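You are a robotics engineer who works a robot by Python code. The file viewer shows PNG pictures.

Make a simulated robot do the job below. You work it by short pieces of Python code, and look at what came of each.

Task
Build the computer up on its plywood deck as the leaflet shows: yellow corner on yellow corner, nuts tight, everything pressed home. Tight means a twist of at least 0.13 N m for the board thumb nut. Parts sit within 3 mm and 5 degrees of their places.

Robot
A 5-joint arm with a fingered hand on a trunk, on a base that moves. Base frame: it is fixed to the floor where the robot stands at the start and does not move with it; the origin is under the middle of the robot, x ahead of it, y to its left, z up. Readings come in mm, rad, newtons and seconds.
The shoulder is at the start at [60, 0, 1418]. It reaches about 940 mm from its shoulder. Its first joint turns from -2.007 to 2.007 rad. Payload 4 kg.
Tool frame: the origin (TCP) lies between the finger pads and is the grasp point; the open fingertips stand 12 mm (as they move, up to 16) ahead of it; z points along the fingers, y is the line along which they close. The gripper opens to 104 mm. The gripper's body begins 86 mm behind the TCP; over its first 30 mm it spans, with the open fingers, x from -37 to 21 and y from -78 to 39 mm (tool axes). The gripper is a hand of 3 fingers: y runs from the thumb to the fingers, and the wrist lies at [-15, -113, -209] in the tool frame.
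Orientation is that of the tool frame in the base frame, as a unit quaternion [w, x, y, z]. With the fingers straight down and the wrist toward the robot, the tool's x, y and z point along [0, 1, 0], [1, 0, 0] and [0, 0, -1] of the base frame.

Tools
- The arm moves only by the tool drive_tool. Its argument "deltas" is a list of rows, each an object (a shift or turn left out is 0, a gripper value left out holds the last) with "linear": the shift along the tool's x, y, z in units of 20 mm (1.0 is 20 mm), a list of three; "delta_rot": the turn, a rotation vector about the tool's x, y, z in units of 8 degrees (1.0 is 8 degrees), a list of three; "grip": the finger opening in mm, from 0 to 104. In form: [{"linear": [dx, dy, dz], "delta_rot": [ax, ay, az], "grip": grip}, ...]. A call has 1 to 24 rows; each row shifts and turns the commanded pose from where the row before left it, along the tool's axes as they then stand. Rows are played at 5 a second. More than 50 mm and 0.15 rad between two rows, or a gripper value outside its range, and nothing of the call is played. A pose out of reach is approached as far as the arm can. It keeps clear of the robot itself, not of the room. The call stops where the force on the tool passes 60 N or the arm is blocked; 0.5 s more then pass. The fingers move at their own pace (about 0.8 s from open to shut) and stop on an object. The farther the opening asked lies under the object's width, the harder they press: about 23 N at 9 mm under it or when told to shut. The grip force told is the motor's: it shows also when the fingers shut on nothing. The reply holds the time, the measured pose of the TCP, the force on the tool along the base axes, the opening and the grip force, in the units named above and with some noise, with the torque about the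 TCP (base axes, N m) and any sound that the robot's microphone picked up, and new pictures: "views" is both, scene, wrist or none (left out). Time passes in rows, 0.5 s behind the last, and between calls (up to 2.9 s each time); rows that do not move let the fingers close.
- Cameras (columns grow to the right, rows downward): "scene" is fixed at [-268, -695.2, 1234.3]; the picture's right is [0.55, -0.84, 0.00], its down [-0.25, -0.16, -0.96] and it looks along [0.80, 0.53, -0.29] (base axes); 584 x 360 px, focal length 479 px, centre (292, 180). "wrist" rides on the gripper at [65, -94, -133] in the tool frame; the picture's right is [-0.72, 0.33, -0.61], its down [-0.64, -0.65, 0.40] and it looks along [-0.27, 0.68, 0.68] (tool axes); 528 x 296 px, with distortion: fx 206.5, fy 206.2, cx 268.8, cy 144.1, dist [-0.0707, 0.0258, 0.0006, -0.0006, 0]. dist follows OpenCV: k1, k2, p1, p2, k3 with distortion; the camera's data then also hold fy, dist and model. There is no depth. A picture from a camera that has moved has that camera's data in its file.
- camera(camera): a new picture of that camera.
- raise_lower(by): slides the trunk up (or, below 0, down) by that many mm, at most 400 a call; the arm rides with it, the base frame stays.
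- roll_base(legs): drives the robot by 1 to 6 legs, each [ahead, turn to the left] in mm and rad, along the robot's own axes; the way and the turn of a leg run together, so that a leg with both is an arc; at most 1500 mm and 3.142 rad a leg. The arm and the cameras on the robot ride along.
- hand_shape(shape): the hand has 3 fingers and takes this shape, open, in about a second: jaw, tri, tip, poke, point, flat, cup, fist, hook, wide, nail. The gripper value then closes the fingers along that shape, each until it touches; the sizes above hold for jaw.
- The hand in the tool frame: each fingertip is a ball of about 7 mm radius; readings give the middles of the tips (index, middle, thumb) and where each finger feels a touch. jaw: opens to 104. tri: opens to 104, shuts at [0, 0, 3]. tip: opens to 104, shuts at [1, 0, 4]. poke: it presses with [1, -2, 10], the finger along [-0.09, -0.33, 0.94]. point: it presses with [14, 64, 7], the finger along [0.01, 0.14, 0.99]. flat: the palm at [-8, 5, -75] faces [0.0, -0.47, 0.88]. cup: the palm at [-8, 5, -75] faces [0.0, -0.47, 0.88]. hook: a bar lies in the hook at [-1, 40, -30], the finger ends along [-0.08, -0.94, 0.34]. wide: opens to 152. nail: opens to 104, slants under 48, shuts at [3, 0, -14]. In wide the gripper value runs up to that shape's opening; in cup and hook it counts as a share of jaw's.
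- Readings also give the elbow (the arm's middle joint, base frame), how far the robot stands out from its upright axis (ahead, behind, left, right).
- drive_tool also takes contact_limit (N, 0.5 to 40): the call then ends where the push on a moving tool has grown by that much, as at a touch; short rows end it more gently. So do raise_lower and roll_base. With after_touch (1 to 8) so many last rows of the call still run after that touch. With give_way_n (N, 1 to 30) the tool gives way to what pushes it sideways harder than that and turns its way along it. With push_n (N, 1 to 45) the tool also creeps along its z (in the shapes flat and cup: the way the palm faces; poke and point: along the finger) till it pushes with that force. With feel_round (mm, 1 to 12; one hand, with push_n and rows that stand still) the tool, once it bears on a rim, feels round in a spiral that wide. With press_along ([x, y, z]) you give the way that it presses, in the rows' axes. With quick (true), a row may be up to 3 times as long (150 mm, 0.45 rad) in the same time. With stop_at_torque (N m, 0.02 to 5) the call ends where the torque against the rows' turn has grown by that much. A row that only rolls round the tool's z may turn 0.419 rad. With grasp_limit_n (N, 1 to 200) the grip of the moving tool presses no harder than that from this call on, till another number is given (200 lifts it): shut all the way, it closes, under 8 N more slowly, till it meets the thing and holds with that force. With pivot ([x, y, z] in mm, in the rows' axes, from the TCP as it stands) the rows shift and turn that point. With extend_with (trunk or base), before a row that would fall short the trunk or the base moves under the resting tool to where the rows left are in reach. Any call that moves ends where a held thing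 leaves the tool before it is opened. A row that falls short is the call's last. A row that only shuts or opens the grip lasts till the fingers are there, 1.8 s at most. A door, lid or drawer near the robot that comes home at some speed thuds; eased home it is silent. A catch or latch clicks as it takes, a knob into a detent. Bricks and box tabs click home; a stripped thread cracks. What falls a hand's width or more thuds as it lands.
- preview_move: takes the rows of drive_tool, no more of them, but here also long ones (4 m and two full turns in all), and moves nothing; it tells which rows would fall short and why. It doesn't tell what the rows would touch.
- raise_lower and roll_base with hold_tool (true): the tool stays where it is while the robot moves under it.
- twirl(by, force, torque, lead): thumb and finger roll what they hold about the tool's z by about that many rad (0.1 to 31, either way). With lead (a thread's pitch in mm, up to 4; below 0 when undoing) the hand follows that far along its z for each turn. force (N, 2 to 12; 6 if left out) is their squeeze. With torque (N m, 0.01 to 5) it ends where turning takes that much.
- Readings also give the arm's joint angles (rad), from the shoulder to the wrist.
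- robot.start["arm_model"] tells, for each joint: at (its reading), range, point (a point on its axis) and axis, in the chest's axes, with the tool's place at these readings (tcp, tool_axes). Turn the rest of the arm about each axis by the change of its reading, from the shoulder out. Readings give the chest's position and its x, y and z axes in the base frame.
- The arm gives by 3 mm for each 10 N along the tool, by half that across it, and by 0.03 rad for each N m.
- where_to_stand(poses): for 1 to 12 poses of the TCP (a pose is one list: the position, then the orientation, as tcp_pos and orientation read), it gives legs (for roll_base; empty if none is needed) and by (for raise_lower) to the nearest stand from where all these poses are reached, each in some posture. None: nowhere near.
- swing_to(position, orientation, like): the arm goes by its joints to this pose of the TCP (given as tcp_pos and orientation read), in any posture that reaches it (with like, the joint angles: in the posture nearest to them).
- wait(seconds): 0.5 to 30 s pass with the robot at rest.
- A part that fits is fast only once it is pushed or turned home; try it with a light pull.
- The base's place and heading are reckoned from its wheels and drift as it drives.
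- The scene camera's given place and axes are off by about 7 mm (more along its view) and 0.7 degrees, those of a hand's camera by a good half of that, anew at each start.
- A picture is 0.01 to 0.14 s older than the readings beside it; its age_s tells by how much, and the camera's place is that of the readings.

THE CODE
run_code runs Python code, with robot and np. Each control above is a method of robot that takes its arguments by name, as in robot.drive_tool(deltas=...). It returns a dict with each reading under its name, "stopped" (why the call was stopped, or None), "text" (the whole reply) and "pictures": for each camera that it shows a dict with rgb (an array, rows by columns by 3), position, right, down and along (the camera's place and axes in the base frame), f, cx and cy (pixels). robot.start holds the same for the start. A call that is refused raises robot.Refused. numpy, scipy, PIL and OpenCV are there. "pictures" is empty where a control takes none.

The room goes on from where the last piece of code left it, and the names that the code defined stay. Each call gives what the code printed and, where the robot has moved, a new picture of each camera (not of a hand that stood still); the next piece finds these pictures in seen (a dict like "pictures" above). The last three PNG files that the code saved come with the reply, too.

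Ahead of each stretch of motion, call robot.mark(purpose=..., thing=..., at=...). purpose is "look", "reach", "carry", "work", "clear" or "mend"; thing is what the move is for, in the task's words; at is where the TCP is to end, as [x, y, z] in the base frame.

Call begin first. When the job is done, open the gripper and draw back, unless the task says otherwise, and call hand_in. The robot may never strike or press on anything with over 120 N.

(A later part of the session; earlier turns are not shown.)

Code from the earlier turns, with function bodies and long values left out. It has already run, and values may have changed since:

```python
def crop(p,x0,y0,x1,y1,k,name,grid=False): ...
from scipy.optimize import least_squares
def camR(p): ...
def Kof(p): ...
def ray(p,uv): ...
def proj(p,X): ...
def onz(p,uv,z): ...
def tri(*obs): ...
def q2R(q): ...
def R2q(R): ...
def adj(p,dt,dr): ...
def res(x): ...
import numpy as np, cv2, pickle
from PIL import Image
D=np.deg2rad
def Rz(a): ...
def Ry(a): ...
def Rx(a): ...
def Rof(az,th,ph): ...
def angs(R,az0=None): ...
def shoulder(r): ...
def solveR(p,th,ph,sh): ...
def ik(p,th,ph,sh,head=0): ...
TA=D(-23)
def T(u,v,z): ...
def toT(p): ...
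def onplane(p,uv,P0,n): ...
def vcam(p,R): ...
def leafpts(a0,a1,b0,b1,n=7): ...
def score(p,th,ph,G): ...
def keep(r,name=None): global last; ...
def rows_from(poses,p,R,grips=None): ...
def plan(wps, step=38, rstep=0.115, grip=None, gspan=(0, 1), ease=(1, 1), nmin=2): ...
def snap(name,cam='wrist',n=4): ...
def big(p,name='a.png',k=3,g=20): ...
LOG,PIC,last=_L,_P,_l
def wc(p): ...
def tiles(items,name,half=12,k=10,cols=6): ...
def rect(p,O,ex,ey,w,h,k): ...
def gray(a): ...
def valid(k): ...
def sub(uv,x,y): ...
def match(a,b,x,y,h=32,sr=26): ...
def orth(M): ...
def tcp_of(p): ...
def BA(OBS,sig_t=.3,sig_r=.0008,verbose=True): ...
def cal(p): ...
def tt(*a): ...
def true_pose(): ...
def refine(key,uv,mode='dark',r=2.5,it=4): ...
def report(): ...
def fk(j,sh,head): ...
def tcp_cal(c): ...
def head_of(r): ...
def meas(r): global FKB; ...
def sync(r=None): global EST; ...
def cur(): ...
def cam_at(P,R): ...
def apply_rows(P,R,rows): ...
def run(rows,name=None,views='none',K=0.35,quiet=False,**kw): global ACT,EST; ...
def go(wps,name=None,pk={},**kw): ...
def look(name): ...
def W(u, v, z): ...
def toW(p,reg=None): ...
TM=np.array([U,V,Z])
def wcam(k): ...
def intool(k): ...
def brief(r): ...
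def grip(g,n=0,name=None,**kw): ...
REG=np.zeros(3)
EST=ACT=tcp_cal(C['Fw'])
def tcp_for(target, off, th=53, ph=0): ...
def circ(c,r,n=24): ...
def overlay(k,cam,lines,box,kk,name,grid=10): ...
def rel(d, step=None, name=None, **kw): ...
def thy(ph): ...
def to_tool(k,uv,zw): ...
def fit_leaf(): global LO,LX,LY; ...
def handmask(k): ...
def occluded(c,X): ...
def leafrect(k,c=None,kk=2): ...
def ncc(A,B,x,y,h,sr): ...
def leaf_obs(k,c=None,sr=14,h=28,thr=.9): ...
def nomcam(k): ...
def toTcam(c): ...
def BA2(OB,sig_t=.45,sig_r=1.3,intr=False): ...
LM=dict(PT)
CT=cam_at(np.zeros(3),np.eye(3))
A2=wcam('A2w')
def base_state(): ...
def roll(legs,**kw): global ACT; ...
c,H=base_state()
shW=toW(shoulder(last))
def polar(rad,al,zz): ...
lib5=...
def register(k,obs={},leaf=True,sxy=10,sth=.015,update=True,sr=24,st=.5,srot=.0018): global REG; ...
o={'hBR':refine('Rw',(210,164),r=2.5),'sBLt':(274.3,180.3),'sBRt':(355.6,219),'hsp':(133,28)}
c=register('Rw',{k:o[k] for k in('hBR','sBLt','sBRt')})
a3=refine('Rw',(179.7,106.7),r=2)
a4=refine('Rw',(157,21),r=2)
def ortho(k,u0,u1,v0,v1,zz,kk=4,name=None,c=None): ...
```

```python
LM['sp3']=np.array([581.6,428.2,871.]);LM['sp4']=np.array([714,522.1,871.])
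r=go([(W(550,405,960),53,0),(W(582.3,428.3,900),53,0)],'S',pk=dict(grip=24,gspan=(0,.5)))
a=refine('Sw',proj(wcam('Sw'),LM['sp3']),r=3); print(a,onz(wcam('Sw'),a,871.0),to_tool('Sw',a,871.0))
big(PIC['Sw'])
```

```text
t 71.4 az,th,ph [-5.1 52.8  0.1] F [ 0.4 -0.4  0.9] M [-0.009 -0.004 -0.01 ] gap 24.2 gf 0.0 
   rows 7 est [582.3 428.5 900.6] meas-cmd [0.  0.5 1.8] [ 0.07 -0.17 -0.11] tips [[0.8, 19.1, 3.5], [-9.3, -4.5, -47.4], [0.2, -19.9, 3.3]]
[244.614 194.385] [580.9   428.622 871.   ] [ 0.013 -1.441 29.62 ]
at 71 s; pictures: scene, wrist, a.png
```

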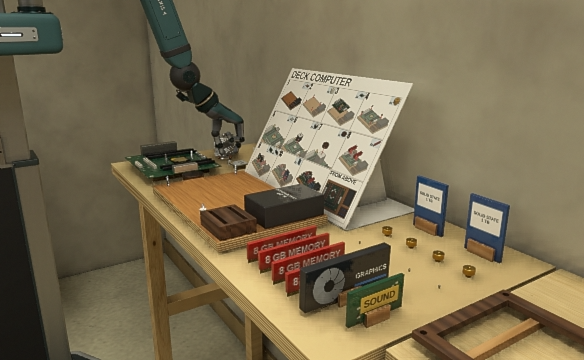

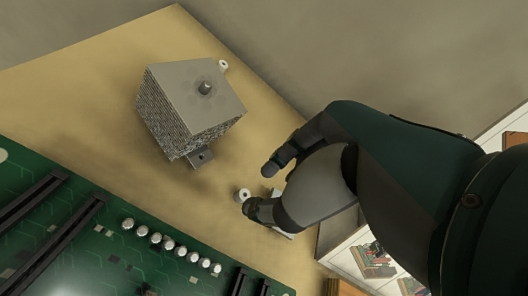

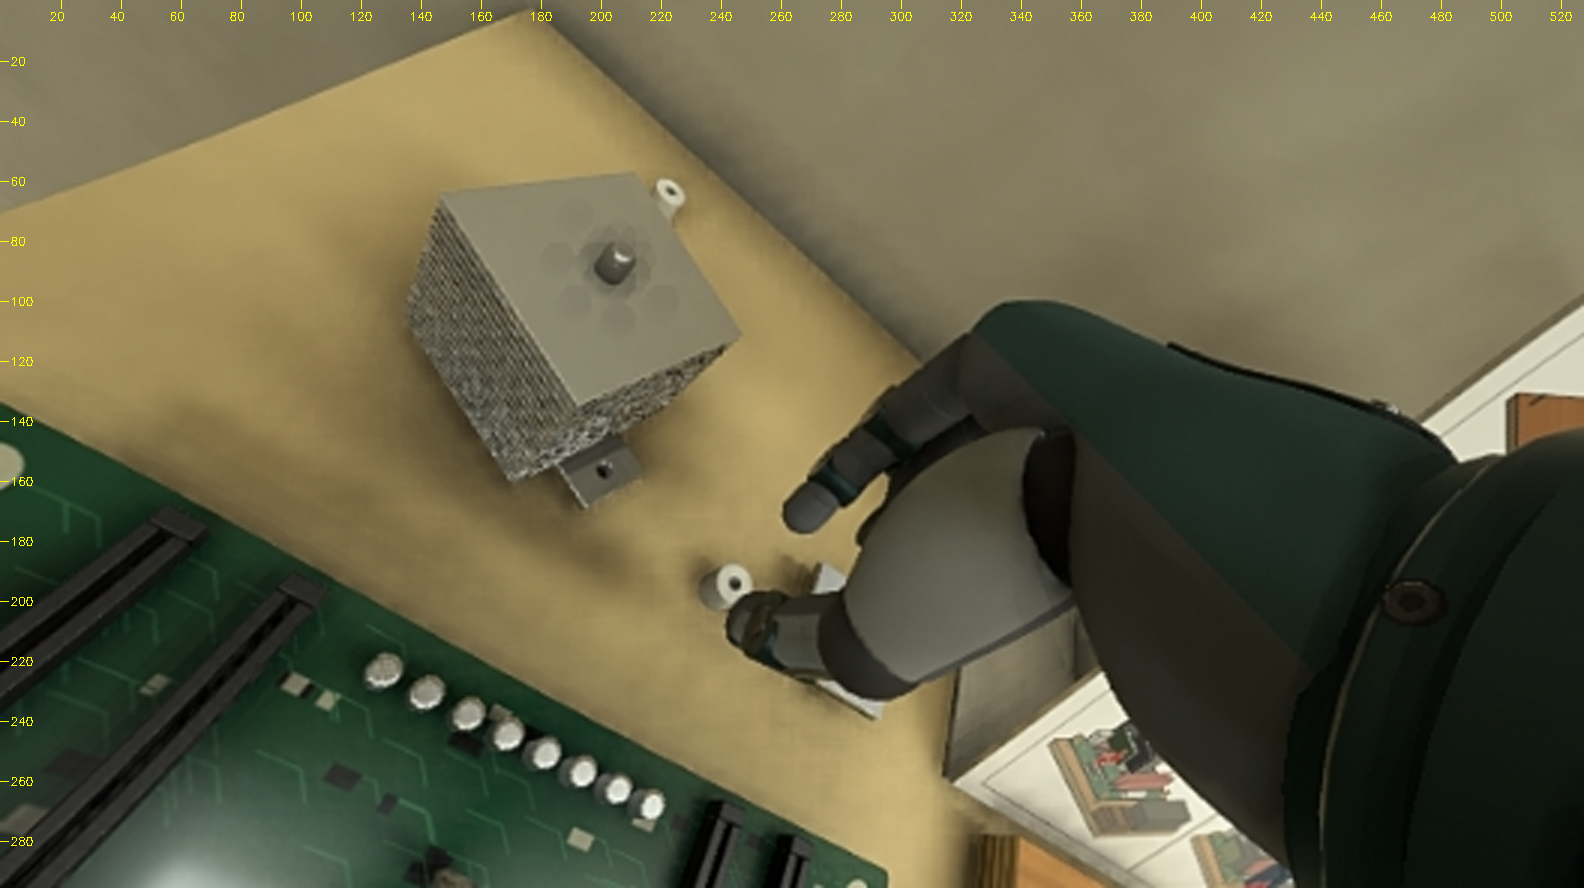

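```python
def take_spacer(sp,name):
    tg=tcp_for(W(sp[0],sp[1],871.0),[-0.2,-0.8,1.2]); 
    go([(tg,53,0)],name,pk=dict(step=10),contact_limit=4)
    k=name+'w'; a=refine(k,proj(CT,[-0.2,-0.8,1.2]),r=3); g=gray(PIC[k]['rgb']); X=to_tool(k,a,871.0)
    ring=np.median([g[int(round(a[1]+4.3*np.sin(t))),int(round(a[0]+4*np.cos(t)))] for t in np.linspace(0,6.28,12)]); print('spacer in tool',X,'ring',ring,'hole',g[int(round(a[1])),int(round(a[0]))])
    crop(PIC[k],220,150,310,220,8,'b.png',10)
    if ring<120 or np.hypot(X[0]+.2,X[1]+.8)>3: print('NOT THERE'); return False
    P,R=EST; rows=[]
    if abs(X[0]+.2)>.7: rows,_=plan([(P+R@[X[0]+.2,X[1]+.8,0],53,0)],nmin=1)
    run(rows+[{'grip':0.},{}],name+'g',grasp_limit_n=8); crop(PIC[name+'gw'],220,150,310,220,8,'a.png',10); return True
take_spacer(onz(wcam('Sw'),a,871.0),'T')
```

```text
t 73.0 az,th,ph [-4.9 52.8  0.2] F [ 0.3 -0.5  0.4] M [ 0.022 -0.001  0.02 ] gap 24.2 gf 0.0 
   rows 5 est [581.9 428.9 872.3] meas-cmd [0.5 0.5 0.2] [ 0.08 -0.19 -0.15] tips [[0.8, 19.1, 3.5], [-9.3, -4.5, -47.4], [0.2, -19.9, 3.3]]
spacer in tool [-0.796 -0.546  1.258] ring 167.0 hole 43.0
t 74.7 az,th,ph [-4.9 52.8  0.2] F [-0.1  0.4 -0.2] M [ 0.004 -0.009 -0.01 ] gap 8.4 gf 3.8 
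   | mean force: [0.24, 0.05, 0.26]
   | touch: [[-1.7, 6.0, 3.7], -, [-0.8, -6.9, 2.6]]
   rows 2 est [582.  429.  872.3] meas-cmd [0.3 0.2 0.1] [ 0.07 -0.15 -0.12] tips [[0.7, 9.7, 3.3], [-8.7, -3.3, -53.9], [-0.4, -13.5, 3.1]]
at 75 s; pictures: scene, wrist, b.png, a.png
```

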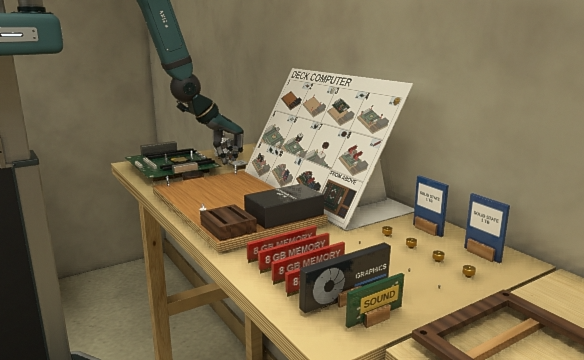

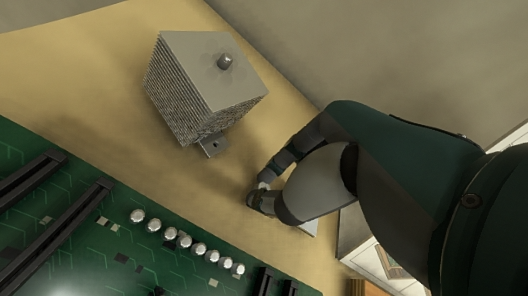

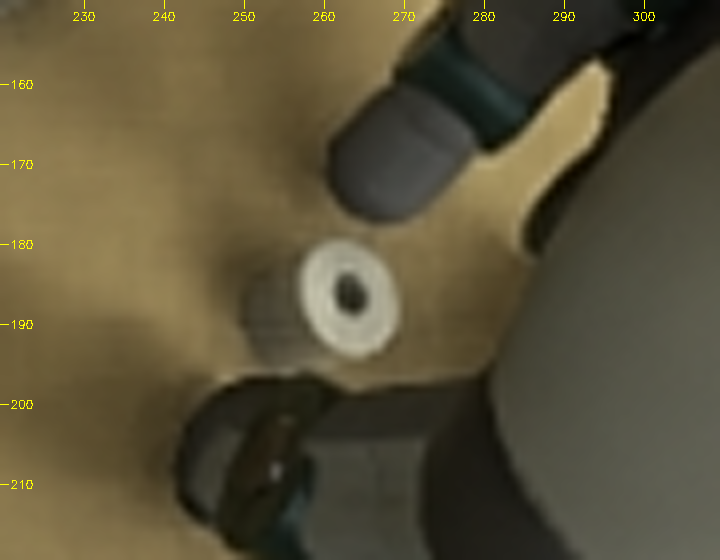

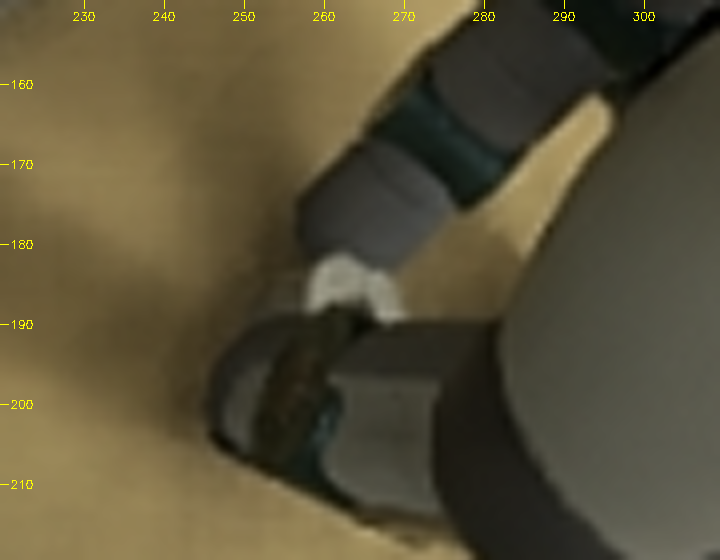

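```python
robot.mark(purpose='carry',thing='spacer',at=list(W(523,272,893)))
rows,_=plan([(W(582,429,890),53,0)],step=8)
r=run([{}]+rows,'U'); crop(PIC['Uw'],230,160,300,215,14,'a.png',10)
```

```text
t 76.2 az,th,ph [-5.1 52.8  0.1] F [-0.1 -0.2  0.6] M [-0.017  0.015  0.   ] gap 8.3 gf 3.7 
   | touch: [[-0.9, 5.7, 4.4], -, [-0.7, -8.3, 3.5]]
   rows 5 est [581.6 428.8 889.9] meas-cmd [-1.  -0.5 -0.1] [ 0.06 -0.21 -0.18] tips [[0.9, 11.4, 4.0], [-8.5, -4.3, -55.1], [-0.4, -13.5, 3.1]]
at 76 s; pictures: scene, wrist, a.png
```

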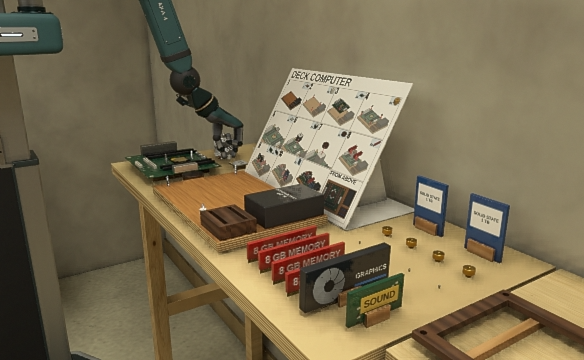

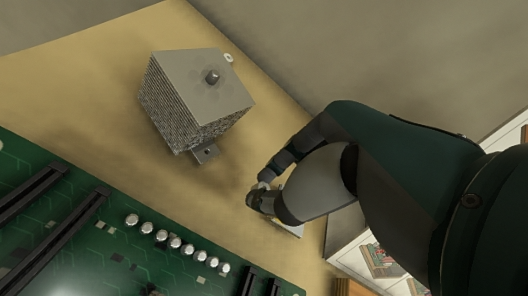

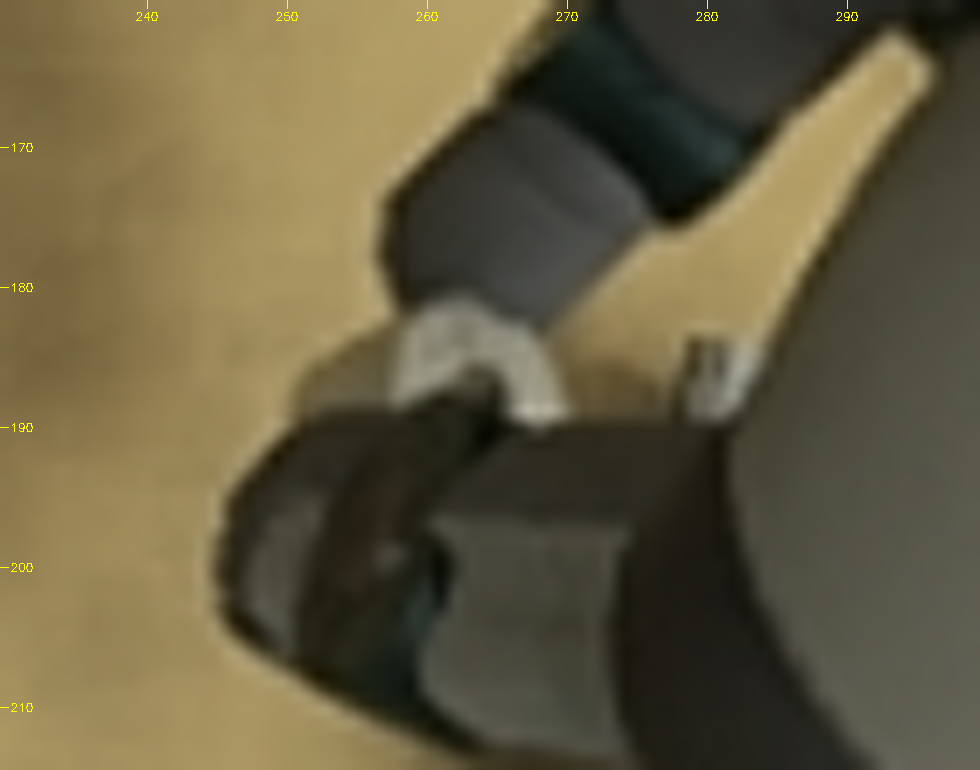

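```python
r=go([(W(572,415,930),53,0),(W(530,330,948),53,0),(W(525,272,936),53,0)],'V')
c=register('Vw',sxy=1.5,sth=.003)
crop(PIC['Vw'],220,165,280,215,18,'a.png',5);crop(PIC['Vs'],215,135,260,180,18,'b.png',5)
print(proj(c,LM['sBLt']))
```

```text
t 77.9 az,th,ph [-21.4  53.3   0.1] F [ 0.3 -0.2  0.1] M [-0.018 -0.008 -0.01 ] gap 8.6 gf 3.3 
   | touch: [[-0.8, 6.2, 3.8], -, [-0.8, -6.6, 3.0]]
   rows 7 est [525.5 272.4 936.5] meas-cmd [1.4 1.  1.5] [ 0.18  0.14 -0.03] tips [[1.0, 9.8, 4.4], [-7.9, -3.0, -54.9], [-0.4, -13.5, 3.1]]
reg Vw leaf 31 drift [-1.   0.3] -0.03 extra [ 0.24 -0.21 -0.14] [-0.5  1.3 -0.8] rms 0.07 []
   tcp [526.7 272.3 936.5] shoulder [  -6.6  464.8 1358.9] H -89.13
[242.525 198.477]
at 78 s; pictures: scene, wrist, a.png, b.png
```

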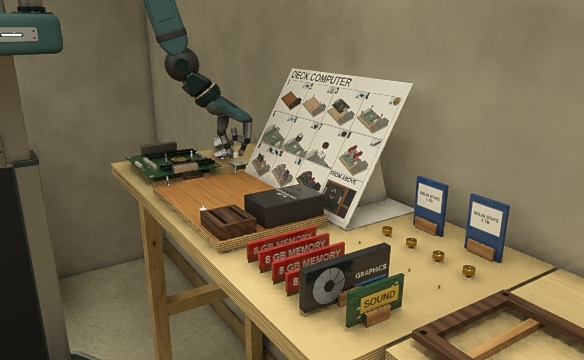

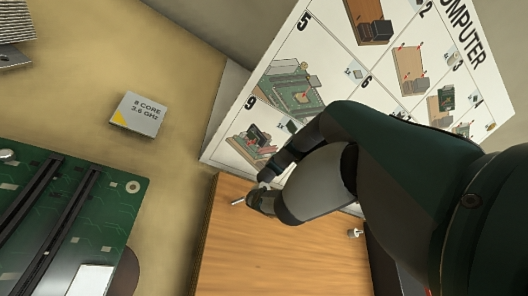

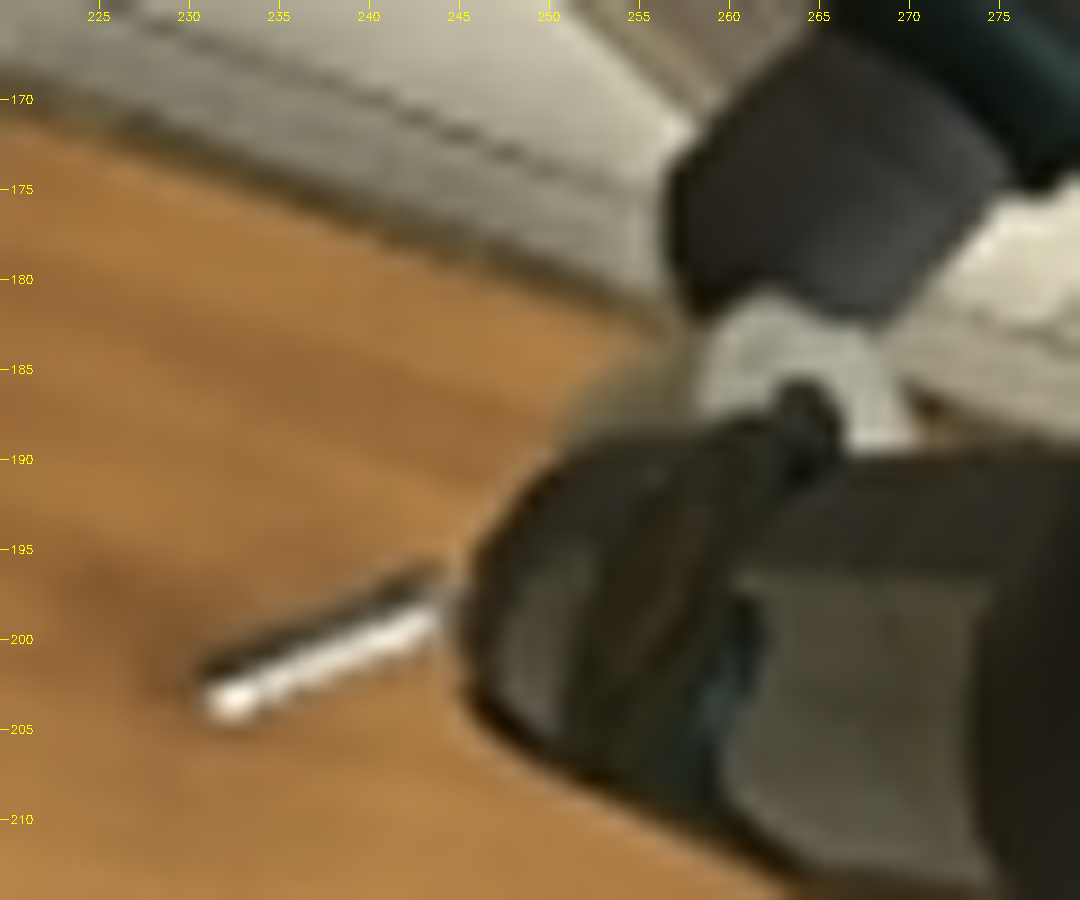

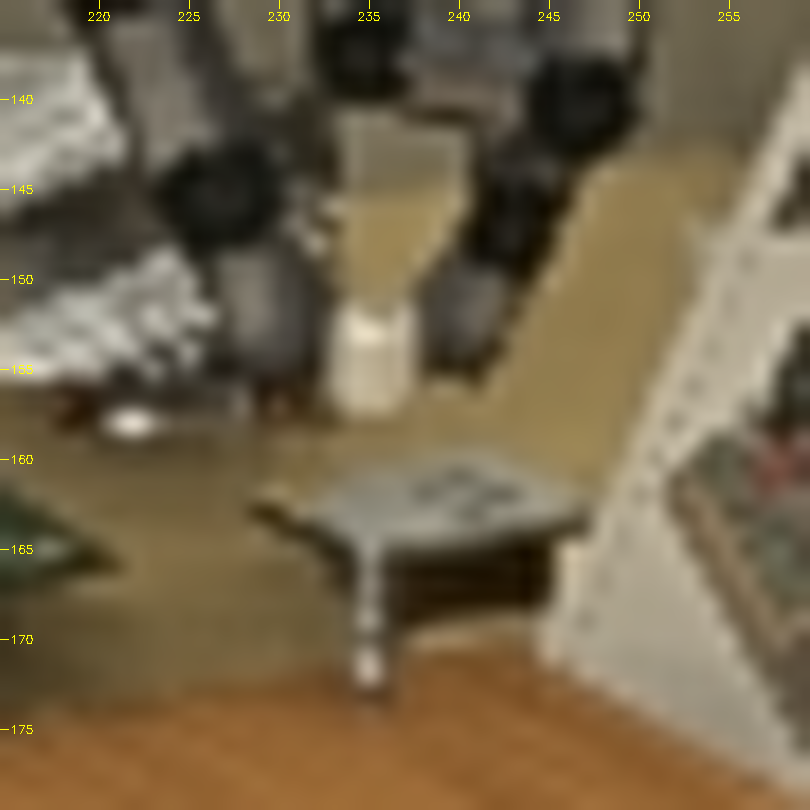

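```python
t1=to_tool('Vw',(243.6,197.8),903.3);t2=to_tool('Vw',(232,202.4),880.2);h=onz(CT,(264.3,188),1.2);print(t1,t2,h)
P,R=EST; d=(t1+t2)/2-h; tg=P+R@[d[0],d[1],0]; tg[2]=919.5
r=go([(tg,53,0)],'X',pk=dict(step=9))
def stud_check(k,h,guess=None):
    P,R=PIC[k]['est']; zt=P[2]-880.2; b=np.array([h[0],h[1],zt]) if guess is None else to_tool(k,guess,880.2)
    overlay(k,CT,[circ(h,6),circ(h,2.3),circ(h+[0,0,12],6),(circ(b,2),1),(np.array([b,b-[0,0,23.3]]),1)],(228,170,276,208),24,'a.png',2); print('expected base px',proj(CT,b))
stud_check('Xw',h)
```

```text
[-2.114 -2.978 33.226] [-2.198 -2.779 56.326] [-2.143 -1.025  1.2  ]
t 79.1 az,th,ph [-21.4  53.   -0. ] F [-0.3  0.1 -0.5] M [-0.025  0.033  0.02 ] gap 8.6 gf 4.0 
   | touch: [[-1.0, 5.7, 4.1], -, [-1.3, -7.0, 2.8]]
   rows 4 est [525.4 272.8 919.6] meas-cmd [ 1.3 -0.5  0.4] [ 0.01  0.05 -0.08] tips [[1.0, 9.8, 4.4], [-7.9, -3.0, -54.9], [-0.4, -13.5, 3.1]]
expected base px [241.123 197.539]
at 79 s; pictures: scene, wrist, a.png
```

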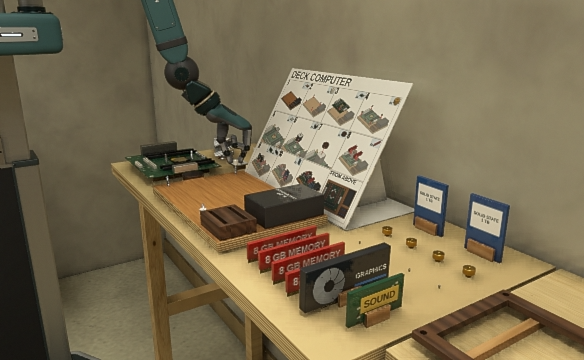

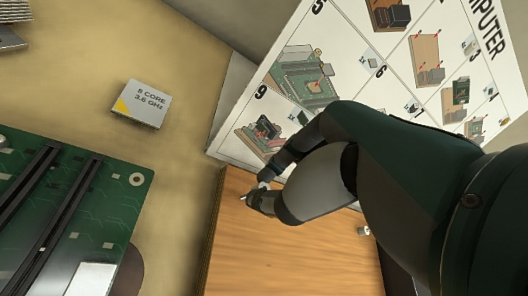

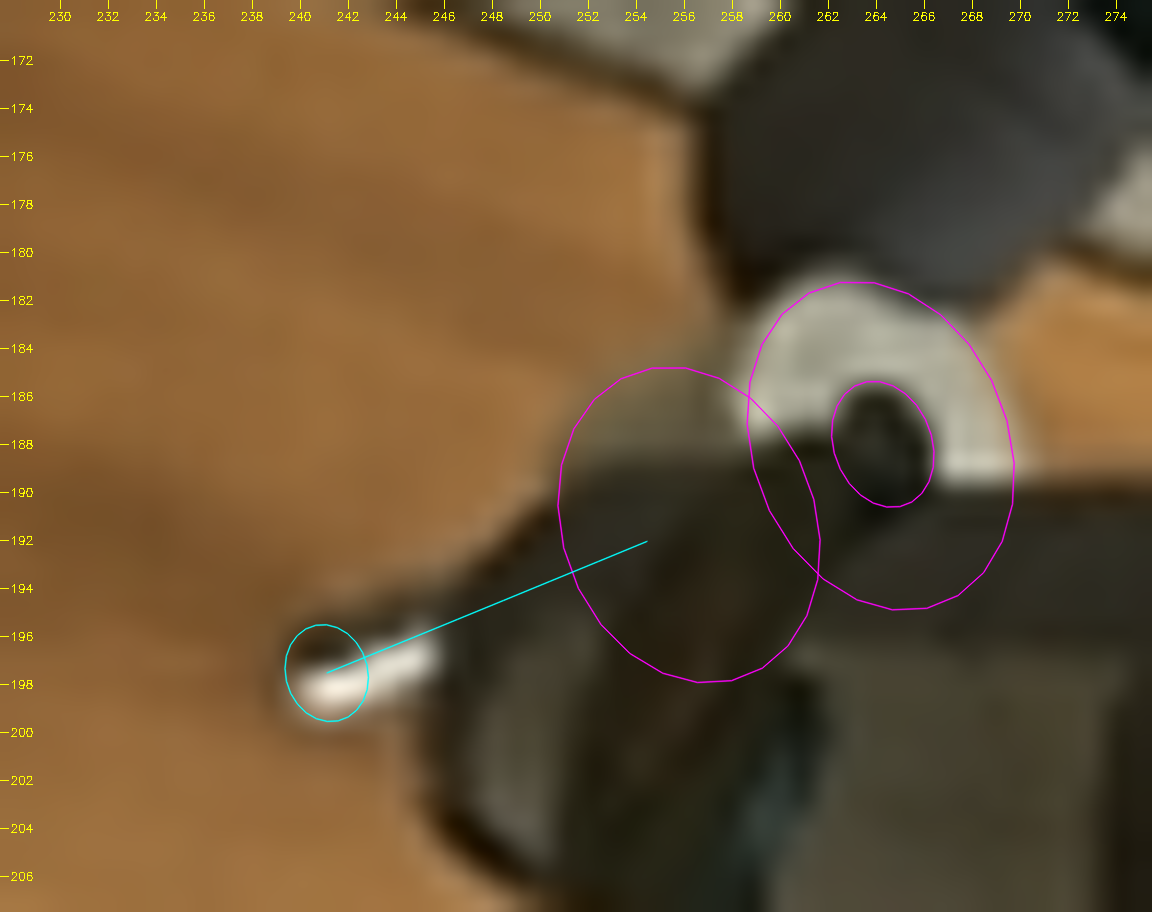

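```python
p=cur()[0]
r=go([(p+[0,0,891.5-p[2]],53,0)],'Y',pk=dict(step=3.2),contact_limit=2.2)
crop(PIC['Yw'],230,160,300,215,12,'a.png',10)
```

```text
t 81.9 az,th,ph [-21.4  53.   -0. ] F [0.5 0.6 1. ] M [ 0.05  0.01 -0.01] gap 5.8 gf 4.3 STOP
   | touch: [[-1.2, 5.8, 4.3], -, [-1.3, -6.1, 2.7]]
   | stopped in row 11: the force on the tool changed by as much as was asked; the commanded pose now lies on the row's line, as far along as the tool got
   rows 11 est [525.8 273.1 893.9] meas-cmd [0.4 0.3 2.4] [ 0.06  0.03 -0.08] tips [[1.0, 9.8, 4.4], [-7.9, -3.0, -54.9], [1.1, -11.8, 2.9]]
at 82 s; pictures: scene, wrist, a.png
```

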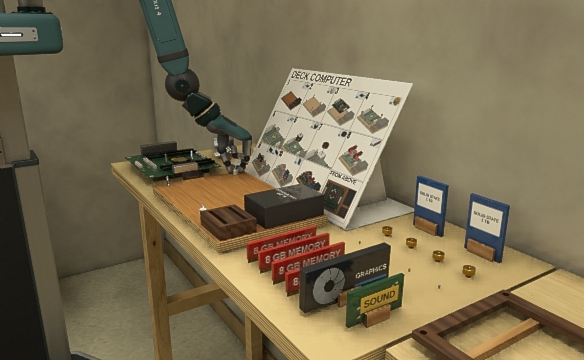

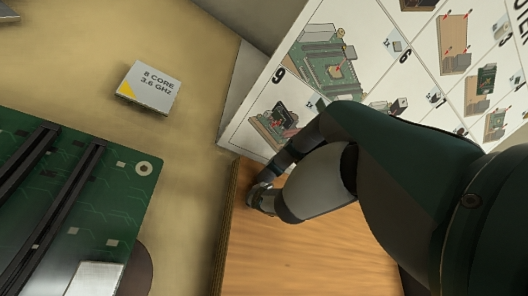

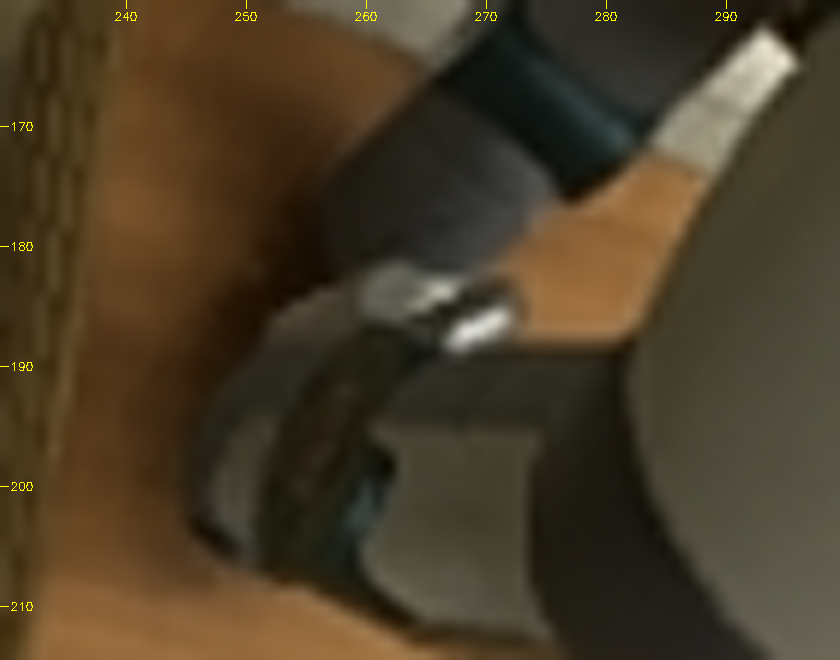

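```python
c0=wcam('0w');cA=wcam('Aw');cS=wcam('Sw')
print('skirting foot',onz(c0,(176,137),0),onz(c0,(194,280),0),onz(wcam('0s'),(163.5,252),0))
print('skirting top',tri((c0,(181,129.5)),(cA,(157,97)),(wcam('0s'),(164.5,238))))
print('wall corner line',[onplane(c0,uv,np.array([0,1650.,0]),np.array([0,1.,0])) for uv in [(181,129.5),(258,30)]],'floor line',onz(c0,(110,111),0),onz(c0,(170,134),0))
print('table back',onz(cS,(177,1),859.3),onz(cS,(305,119),859.3),onz(wcam('Dw'),(247,57.5),859.3))
print('frame on wall',tri((wcam('Dw'),(378.5,85.5)),(wcam('Ew'),(395.5,74)),(wcam('Cw'),(389,115))))
P,R=PIC['Ds'].get('est',PIC['Dw']['est']); cs=wcam('0s')
for nm,uv,xx in (('MCP',(472,209),-10),('PIP mid',(468.5,244),-10),('thumb',(402,220),0),('thumb ip',(405,245),0)):
    X=onplane(cs,uv,toT(P+R[:,0]*xx),toT(R[:,0])); print(nm,R.T@(T(*X)-P))
```

```text
skirting foot [ 775.688 1730.972    0.   ] [749.465 547.472   0.   ] [ 760.324 1731.579    0.   ]
skirting top (array([ 778.676, 1748.009,   78.016]), [array([-0.3,  0.3]), array([ 0.1, -0.2]), array([ 0.1, -0.3])])
wall corner line [array([ 733.603, 1650.   ,  141.088]), array([ 735.471, 1650.   , 1122.478])] floor line [ 255.258 1752.367    0.   ] [ 720.321 1742.756    0.   ]
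table back [765.074 619.524 859.3  ] [760.903 373.274 859.3  ] [ 752.96  -402.965  859.3  ]
frame on wall (array([ 874.149, -980.906,  905.918]), [array([ 6.7, -2.2]), array([1.4, 1.7]), array([-5.8,  2.5])])
MCP [-10.     40.518 -77.397]
PIP mid [-10.     41.547 -26.177]
thumb [ -0.    -48.682 -53.511]
thumb ip [ -0.    -41.922 -15.733]
at 82 s; pictures: none, as the robot has not moved
```

```python
robot.mark(purpose='clear',thing='spacer',at=list(W(525,273,935)))
grip(22,quiet=True)
robot.mark(purpose='reach',thing='spacer',at=list(W(714,522,872)))
r=go([(W(526,274,928),53,0),(W(560,360,968),53,0),(W(660,490,972),52.5,0),(W(706,520,945),52,0),(W(712,522,905),52,0)],'Z')
a=refine('Zw',proj(wcam('Zw'),LM['sp4']),r=3); print(a,onz(wcam('Zw'),a,871.0),to_tool('Zw',a,871.0)); big(PIC['Zw'])
```

```text
t 84.0 az,th,ph [-21.4  53.2   0. ] F [-0.2  0.7 -1.2] M [-0.028 -0.012  0.02 ] gap 19.7 gf 7.1 STOP
   | touch: [-, -, [-0.9, -6.4, 1.7]]
   | stopped in row 2: the held thing left the tool; the commanded pose is now the measured one
   rows 13 est [526.1 272.5 894.5] meas-cmd [-188.1 -247.9  -10.5] [  0.17   1.08 -24.8 ] tips [[0.4, 13.9, 2.9], [-9.0, -3.9, -48.4], [0.8, -13.3, 1.7]]
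code20:9: RuntimeWarning: invalid value encountered in divide
  uv=uv+np.array([(w*xx).sum(),(w*yy).sum()])/w.sum()/k
[nan nan] [nan nan nan] [nan nan nan]
at 84 s; pictures: scene, wrist, a.png
```

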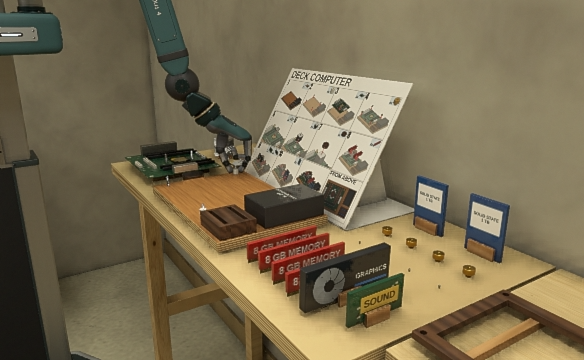

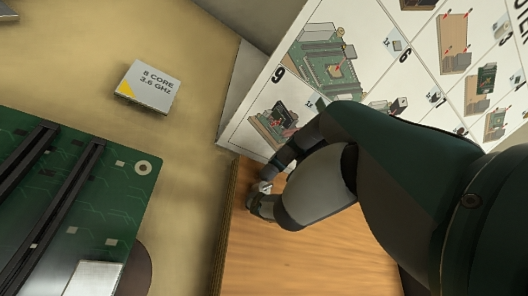

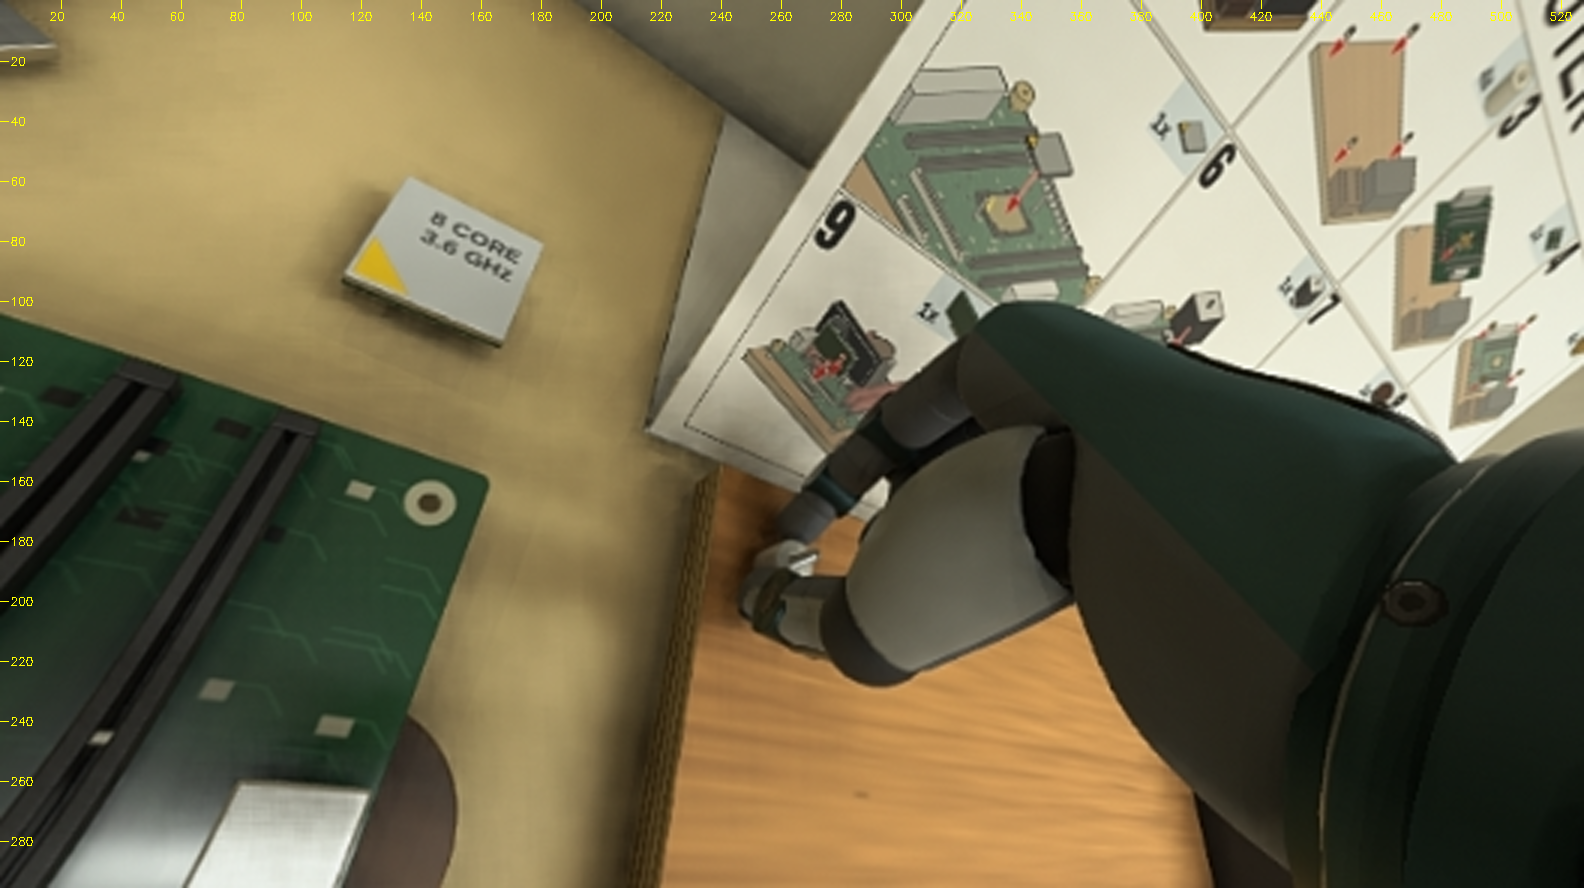

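```python
robot.mark(purpose='clear',thing='spacer',at=list(W(525,273,935)))
r=grip(32)
if 'touch:' not in r['text']:
    robot.mark(purpose='reach',thing='spacer',at=list(W(714,522,872)))
    r=go([(W(526,274,928),53,0),(W(560,360,968),53,0),(W(660,490,972),52.5,0),(W(706,520,945),52,0),(W(712,522,905),52,0)],'Z',pk=dict(grip=25,gspan=(.45,.55)))
    a=refine('Zw',proj(wcam('Zw'),LM['sp4']),r=3); print(a,onz(wcam('Zw'),a,871.0),to_tool('Zw',a,871.0)); big(PIC['Zw'])
```

```text
t 85.0 az,th,ph [-21.4  53.   -0. ] F [ 0.4 -0.7  0.1] M [-0.034  0.029 -0.01 ] gap 31.7 gf 0.0 
   | mean force: [0.41, 0.2, 0.04]
   rows 1 est [525.8 272.5 894.6] meas-cmd [-0.9  0.3  0.2] [-0.01 -0.05  0.01] tips [[0.0, 23.0, 4.5], [-8.9, -3.7, -47.1], [0.3, -24.1, 3.0]]
t 88.1 az,th,ph [ 3.3 52.   0. ] F [0.9 0.8 0.1] M [ 0.005  0.013 -0.01 ] gap 24.7 gf 0.0 
   rows 13 est [711.8 522.1 905.2] meas-cmd [-0.6  0.3  0.5] [ 0.04 -0.06 -0.08] tips [[0.3, 20.2, 3.8], [-8.8, -3.6, -48.6], [-0.1, -20.5, 2.5]]
[245.871 191.228] [717.303 520.923 871.   ] [-1.507  4.82  34.271]
at 88 s; pictures: scene, wrist, a.png
```

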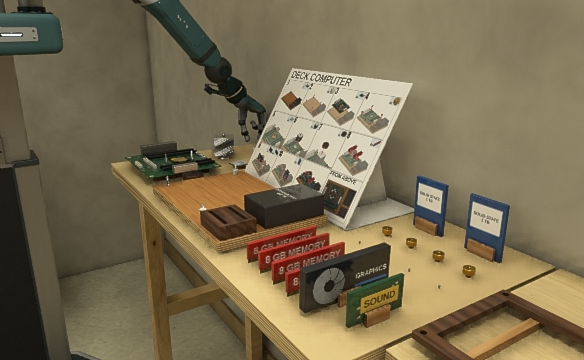

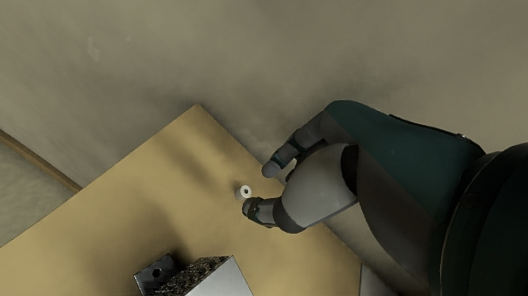

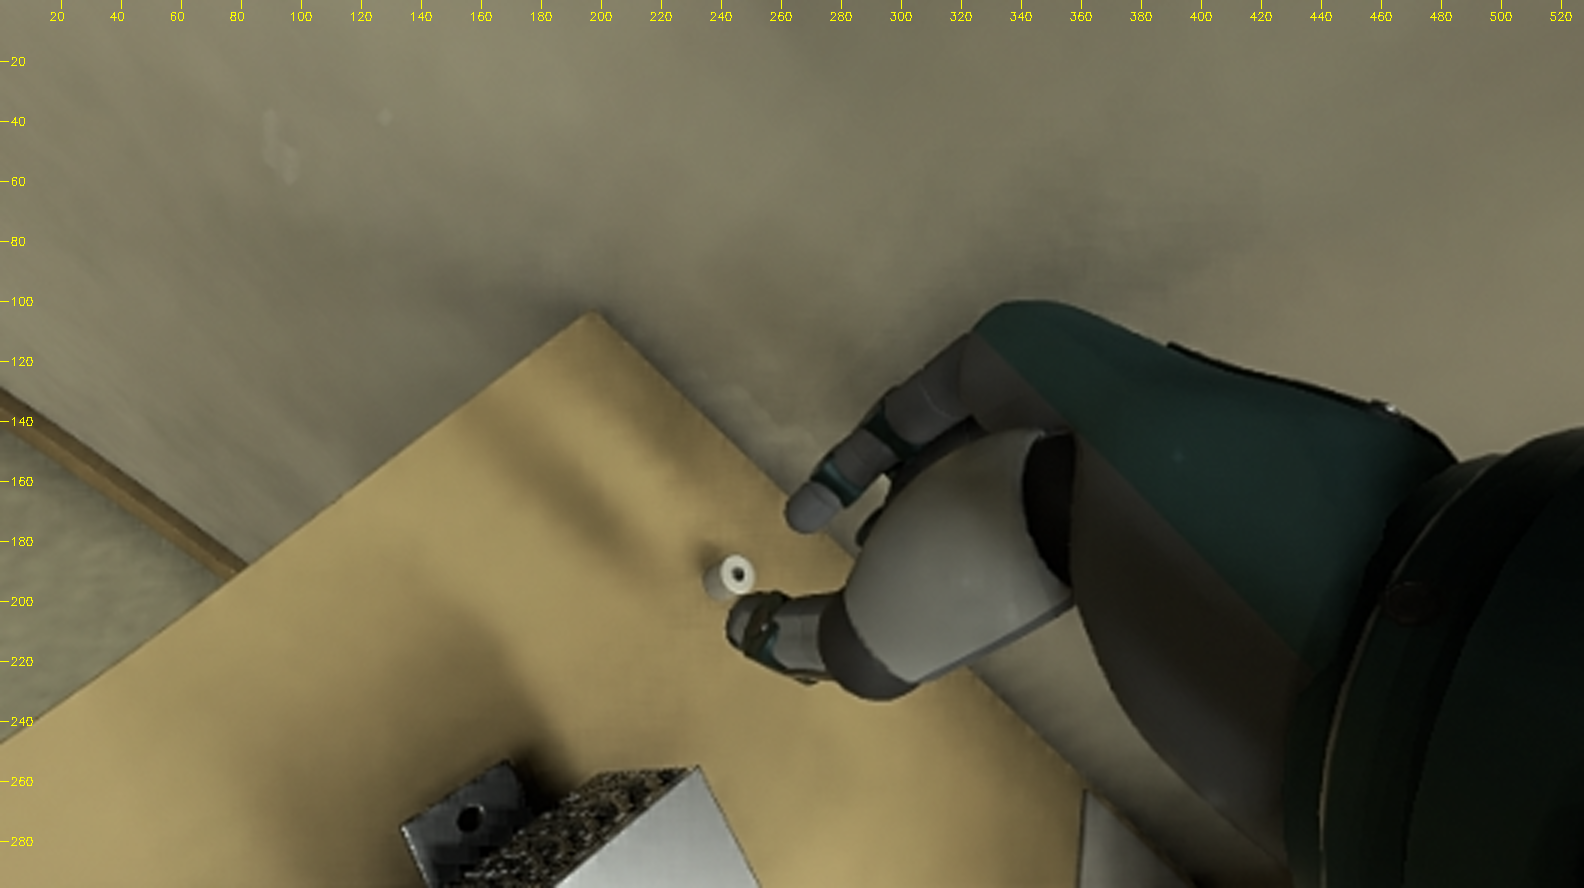

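```python
print('back edge',onz(wcam('Zw'),(240,144),859.3),onz(wcam('Zw'),(197,103.5),859.3))
sp=onz(wcam('Zw'),a,871.0)
tg=tcp_for(W(sp[0]-.7,sp[1],871.0),[0,-0.8,1.2],52.5,0)
r=go([(tg+[0,0,16],52.5,0),(tg,52.5,0)],'T4',pk=dict(step=8),contact_limit=3)
a=refine('T4w',proj(CT,[0,-0.8,1.2]),r=3); print(a,to_tool('T4w',a,871.0)); crop(PIC['T4w'],220,150,310,220,10,'a.png',10)
```

```text
back edge [767.092 552.382 859.3  ] [766.685 617.819 859.3  ]
t 90.0 az,th,ph [ 3.3 52.7 -0. ] F [ 0.7  0.4 -0.3] M [0.029 0.034 0.01 ] gap 24.7 gf 0.1 
   rows 6 est [717.3 521.  872.2] meas-cmd [-0.3  0.1  0.1] [-0.05  0.17  0.06] tips [[0.3, 20.2, 3.8], [-8.8, -3.6, -48.6], [-0.1, -20.5, 2.5]]
[262.233 186.242] [ 0.335 -0.952  1.232]
at 90 s; pictures: scene, wrist, a.png
```

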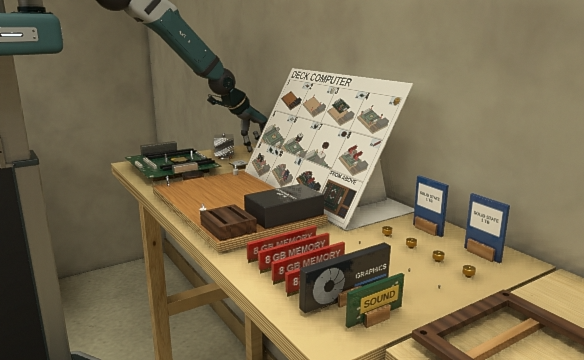

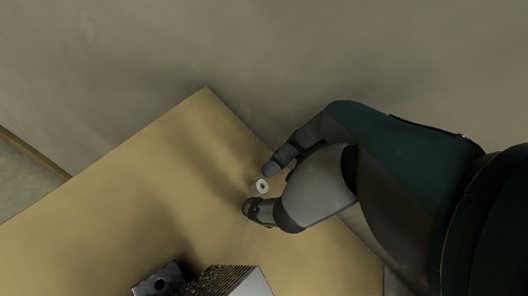

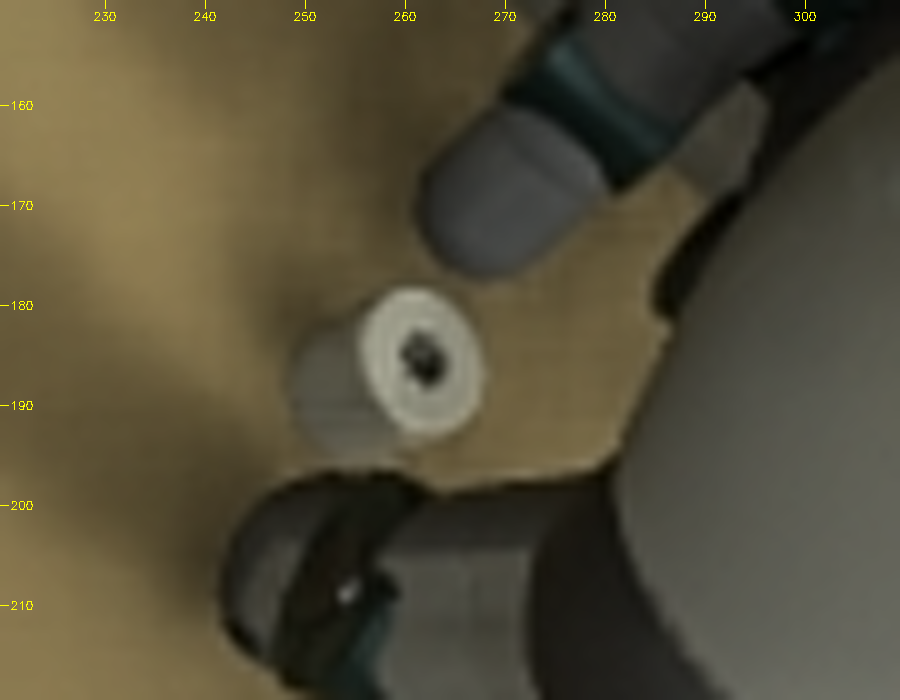

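```python
r=grip(0,1,'T4g',grasp_limit_n=8)
if 'touch' in r['text'] and r['finger_gap']>5:
    robot.mark(purpose='carry',thing='spacer',at=list(W(353,273,893)))
    r=go([(W(715,521,900),52.6,0),(W(690,505,960),53,0),(W(560,415,975),53,0),(W(400,305,962),53,0),(W(355,273,938),53,0)],'AA')
    c=register('AAw',sxy=1.5,sth=.003); big(PIC['AAw'],'b.png')
    crop(PIC['AAw'],220,165,280,215,18,'a.png',5)
```

```text
t 90.9 az,th,ph [ 3.3 52.7 -0. ] F [0.8 0.4 1.5] M [-0.024 -0.021  0.   ] gap 2.7 gf 7.0 
   | mean force: [0.33, -0.13, 1.37]
   | touch: [[0.7, 6.5, 6.9], -, [1.7, -7.2, 3.1]]
   rows 2 est [717.3 520.9 872.3] meas-cmd [ 0.1 -0.3  0.2] [-0.04  0.06  0.06] tips [[0.5, 11.1, 5.1], [-9.3, -4.9, -47.3], [0.1, -12.5, 4.3]]
at 91 s; pictures: scene, wrist
```

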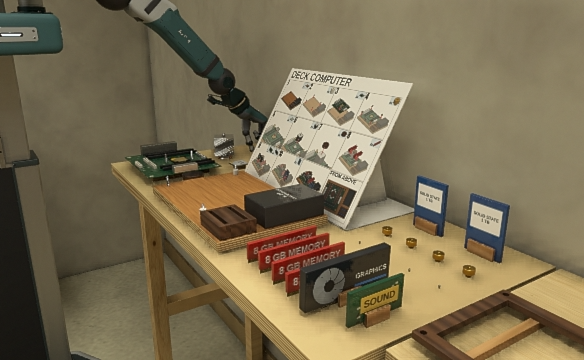

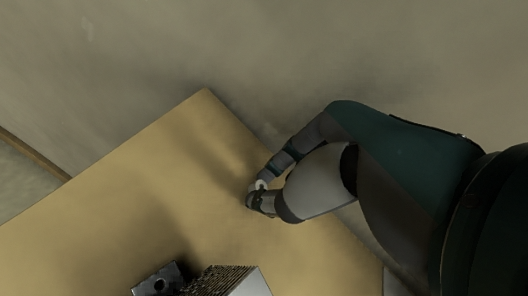

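```python
robot.mark(purpose='carry',thing='spacer',at=list(W(353,273,893)))
r=go([(W(715,521,900),52.6,0),(W(690,505,960),53,0),(W(560,415,975),53,0),(W(400,305,962),53,0),(W(355,273,938),53,0)],'AA')
c=register('AAw',sxy=1.5,sth=.003); big(PIC['AAw'],'b.png')
crop(PIC['AAw'],220,165,280,215,18,'a.png',5)
```

```text
t 94.3 az,th,ph [-30.1  53.1   0.3] F [0.2 0.4 0.5] M [-0.005 -0.013  0.   ] gap 9.6 gf 8.4 
   | touch: [[0.2, 5.5, 3.6], -, [1.1, -7.1, 2.8]]
   rows 15 est [355.2 273.1 938. ] meas-cmd [ 0.7  0.2 -0.1] [ 0.17 -0.23 -0.3 ] tips [[1.3, 9.7, 4.4], [-7.2, -3.2, -58.2], [-0.1, -12.0, 3.3]]
reg AAw leaf 60 drift [ 0.5 -0.9] 0.13 extra [-0.1   0.04 -0.03] [ 0.2  0.5 -2.3] rms 0.07 []
   tcp [354.2 273.1 938. ] shoulder [  -7.4  465.7 1358.9] H -89.25
at 94 s; pictures: scene, wrist, b.png, a.png
```

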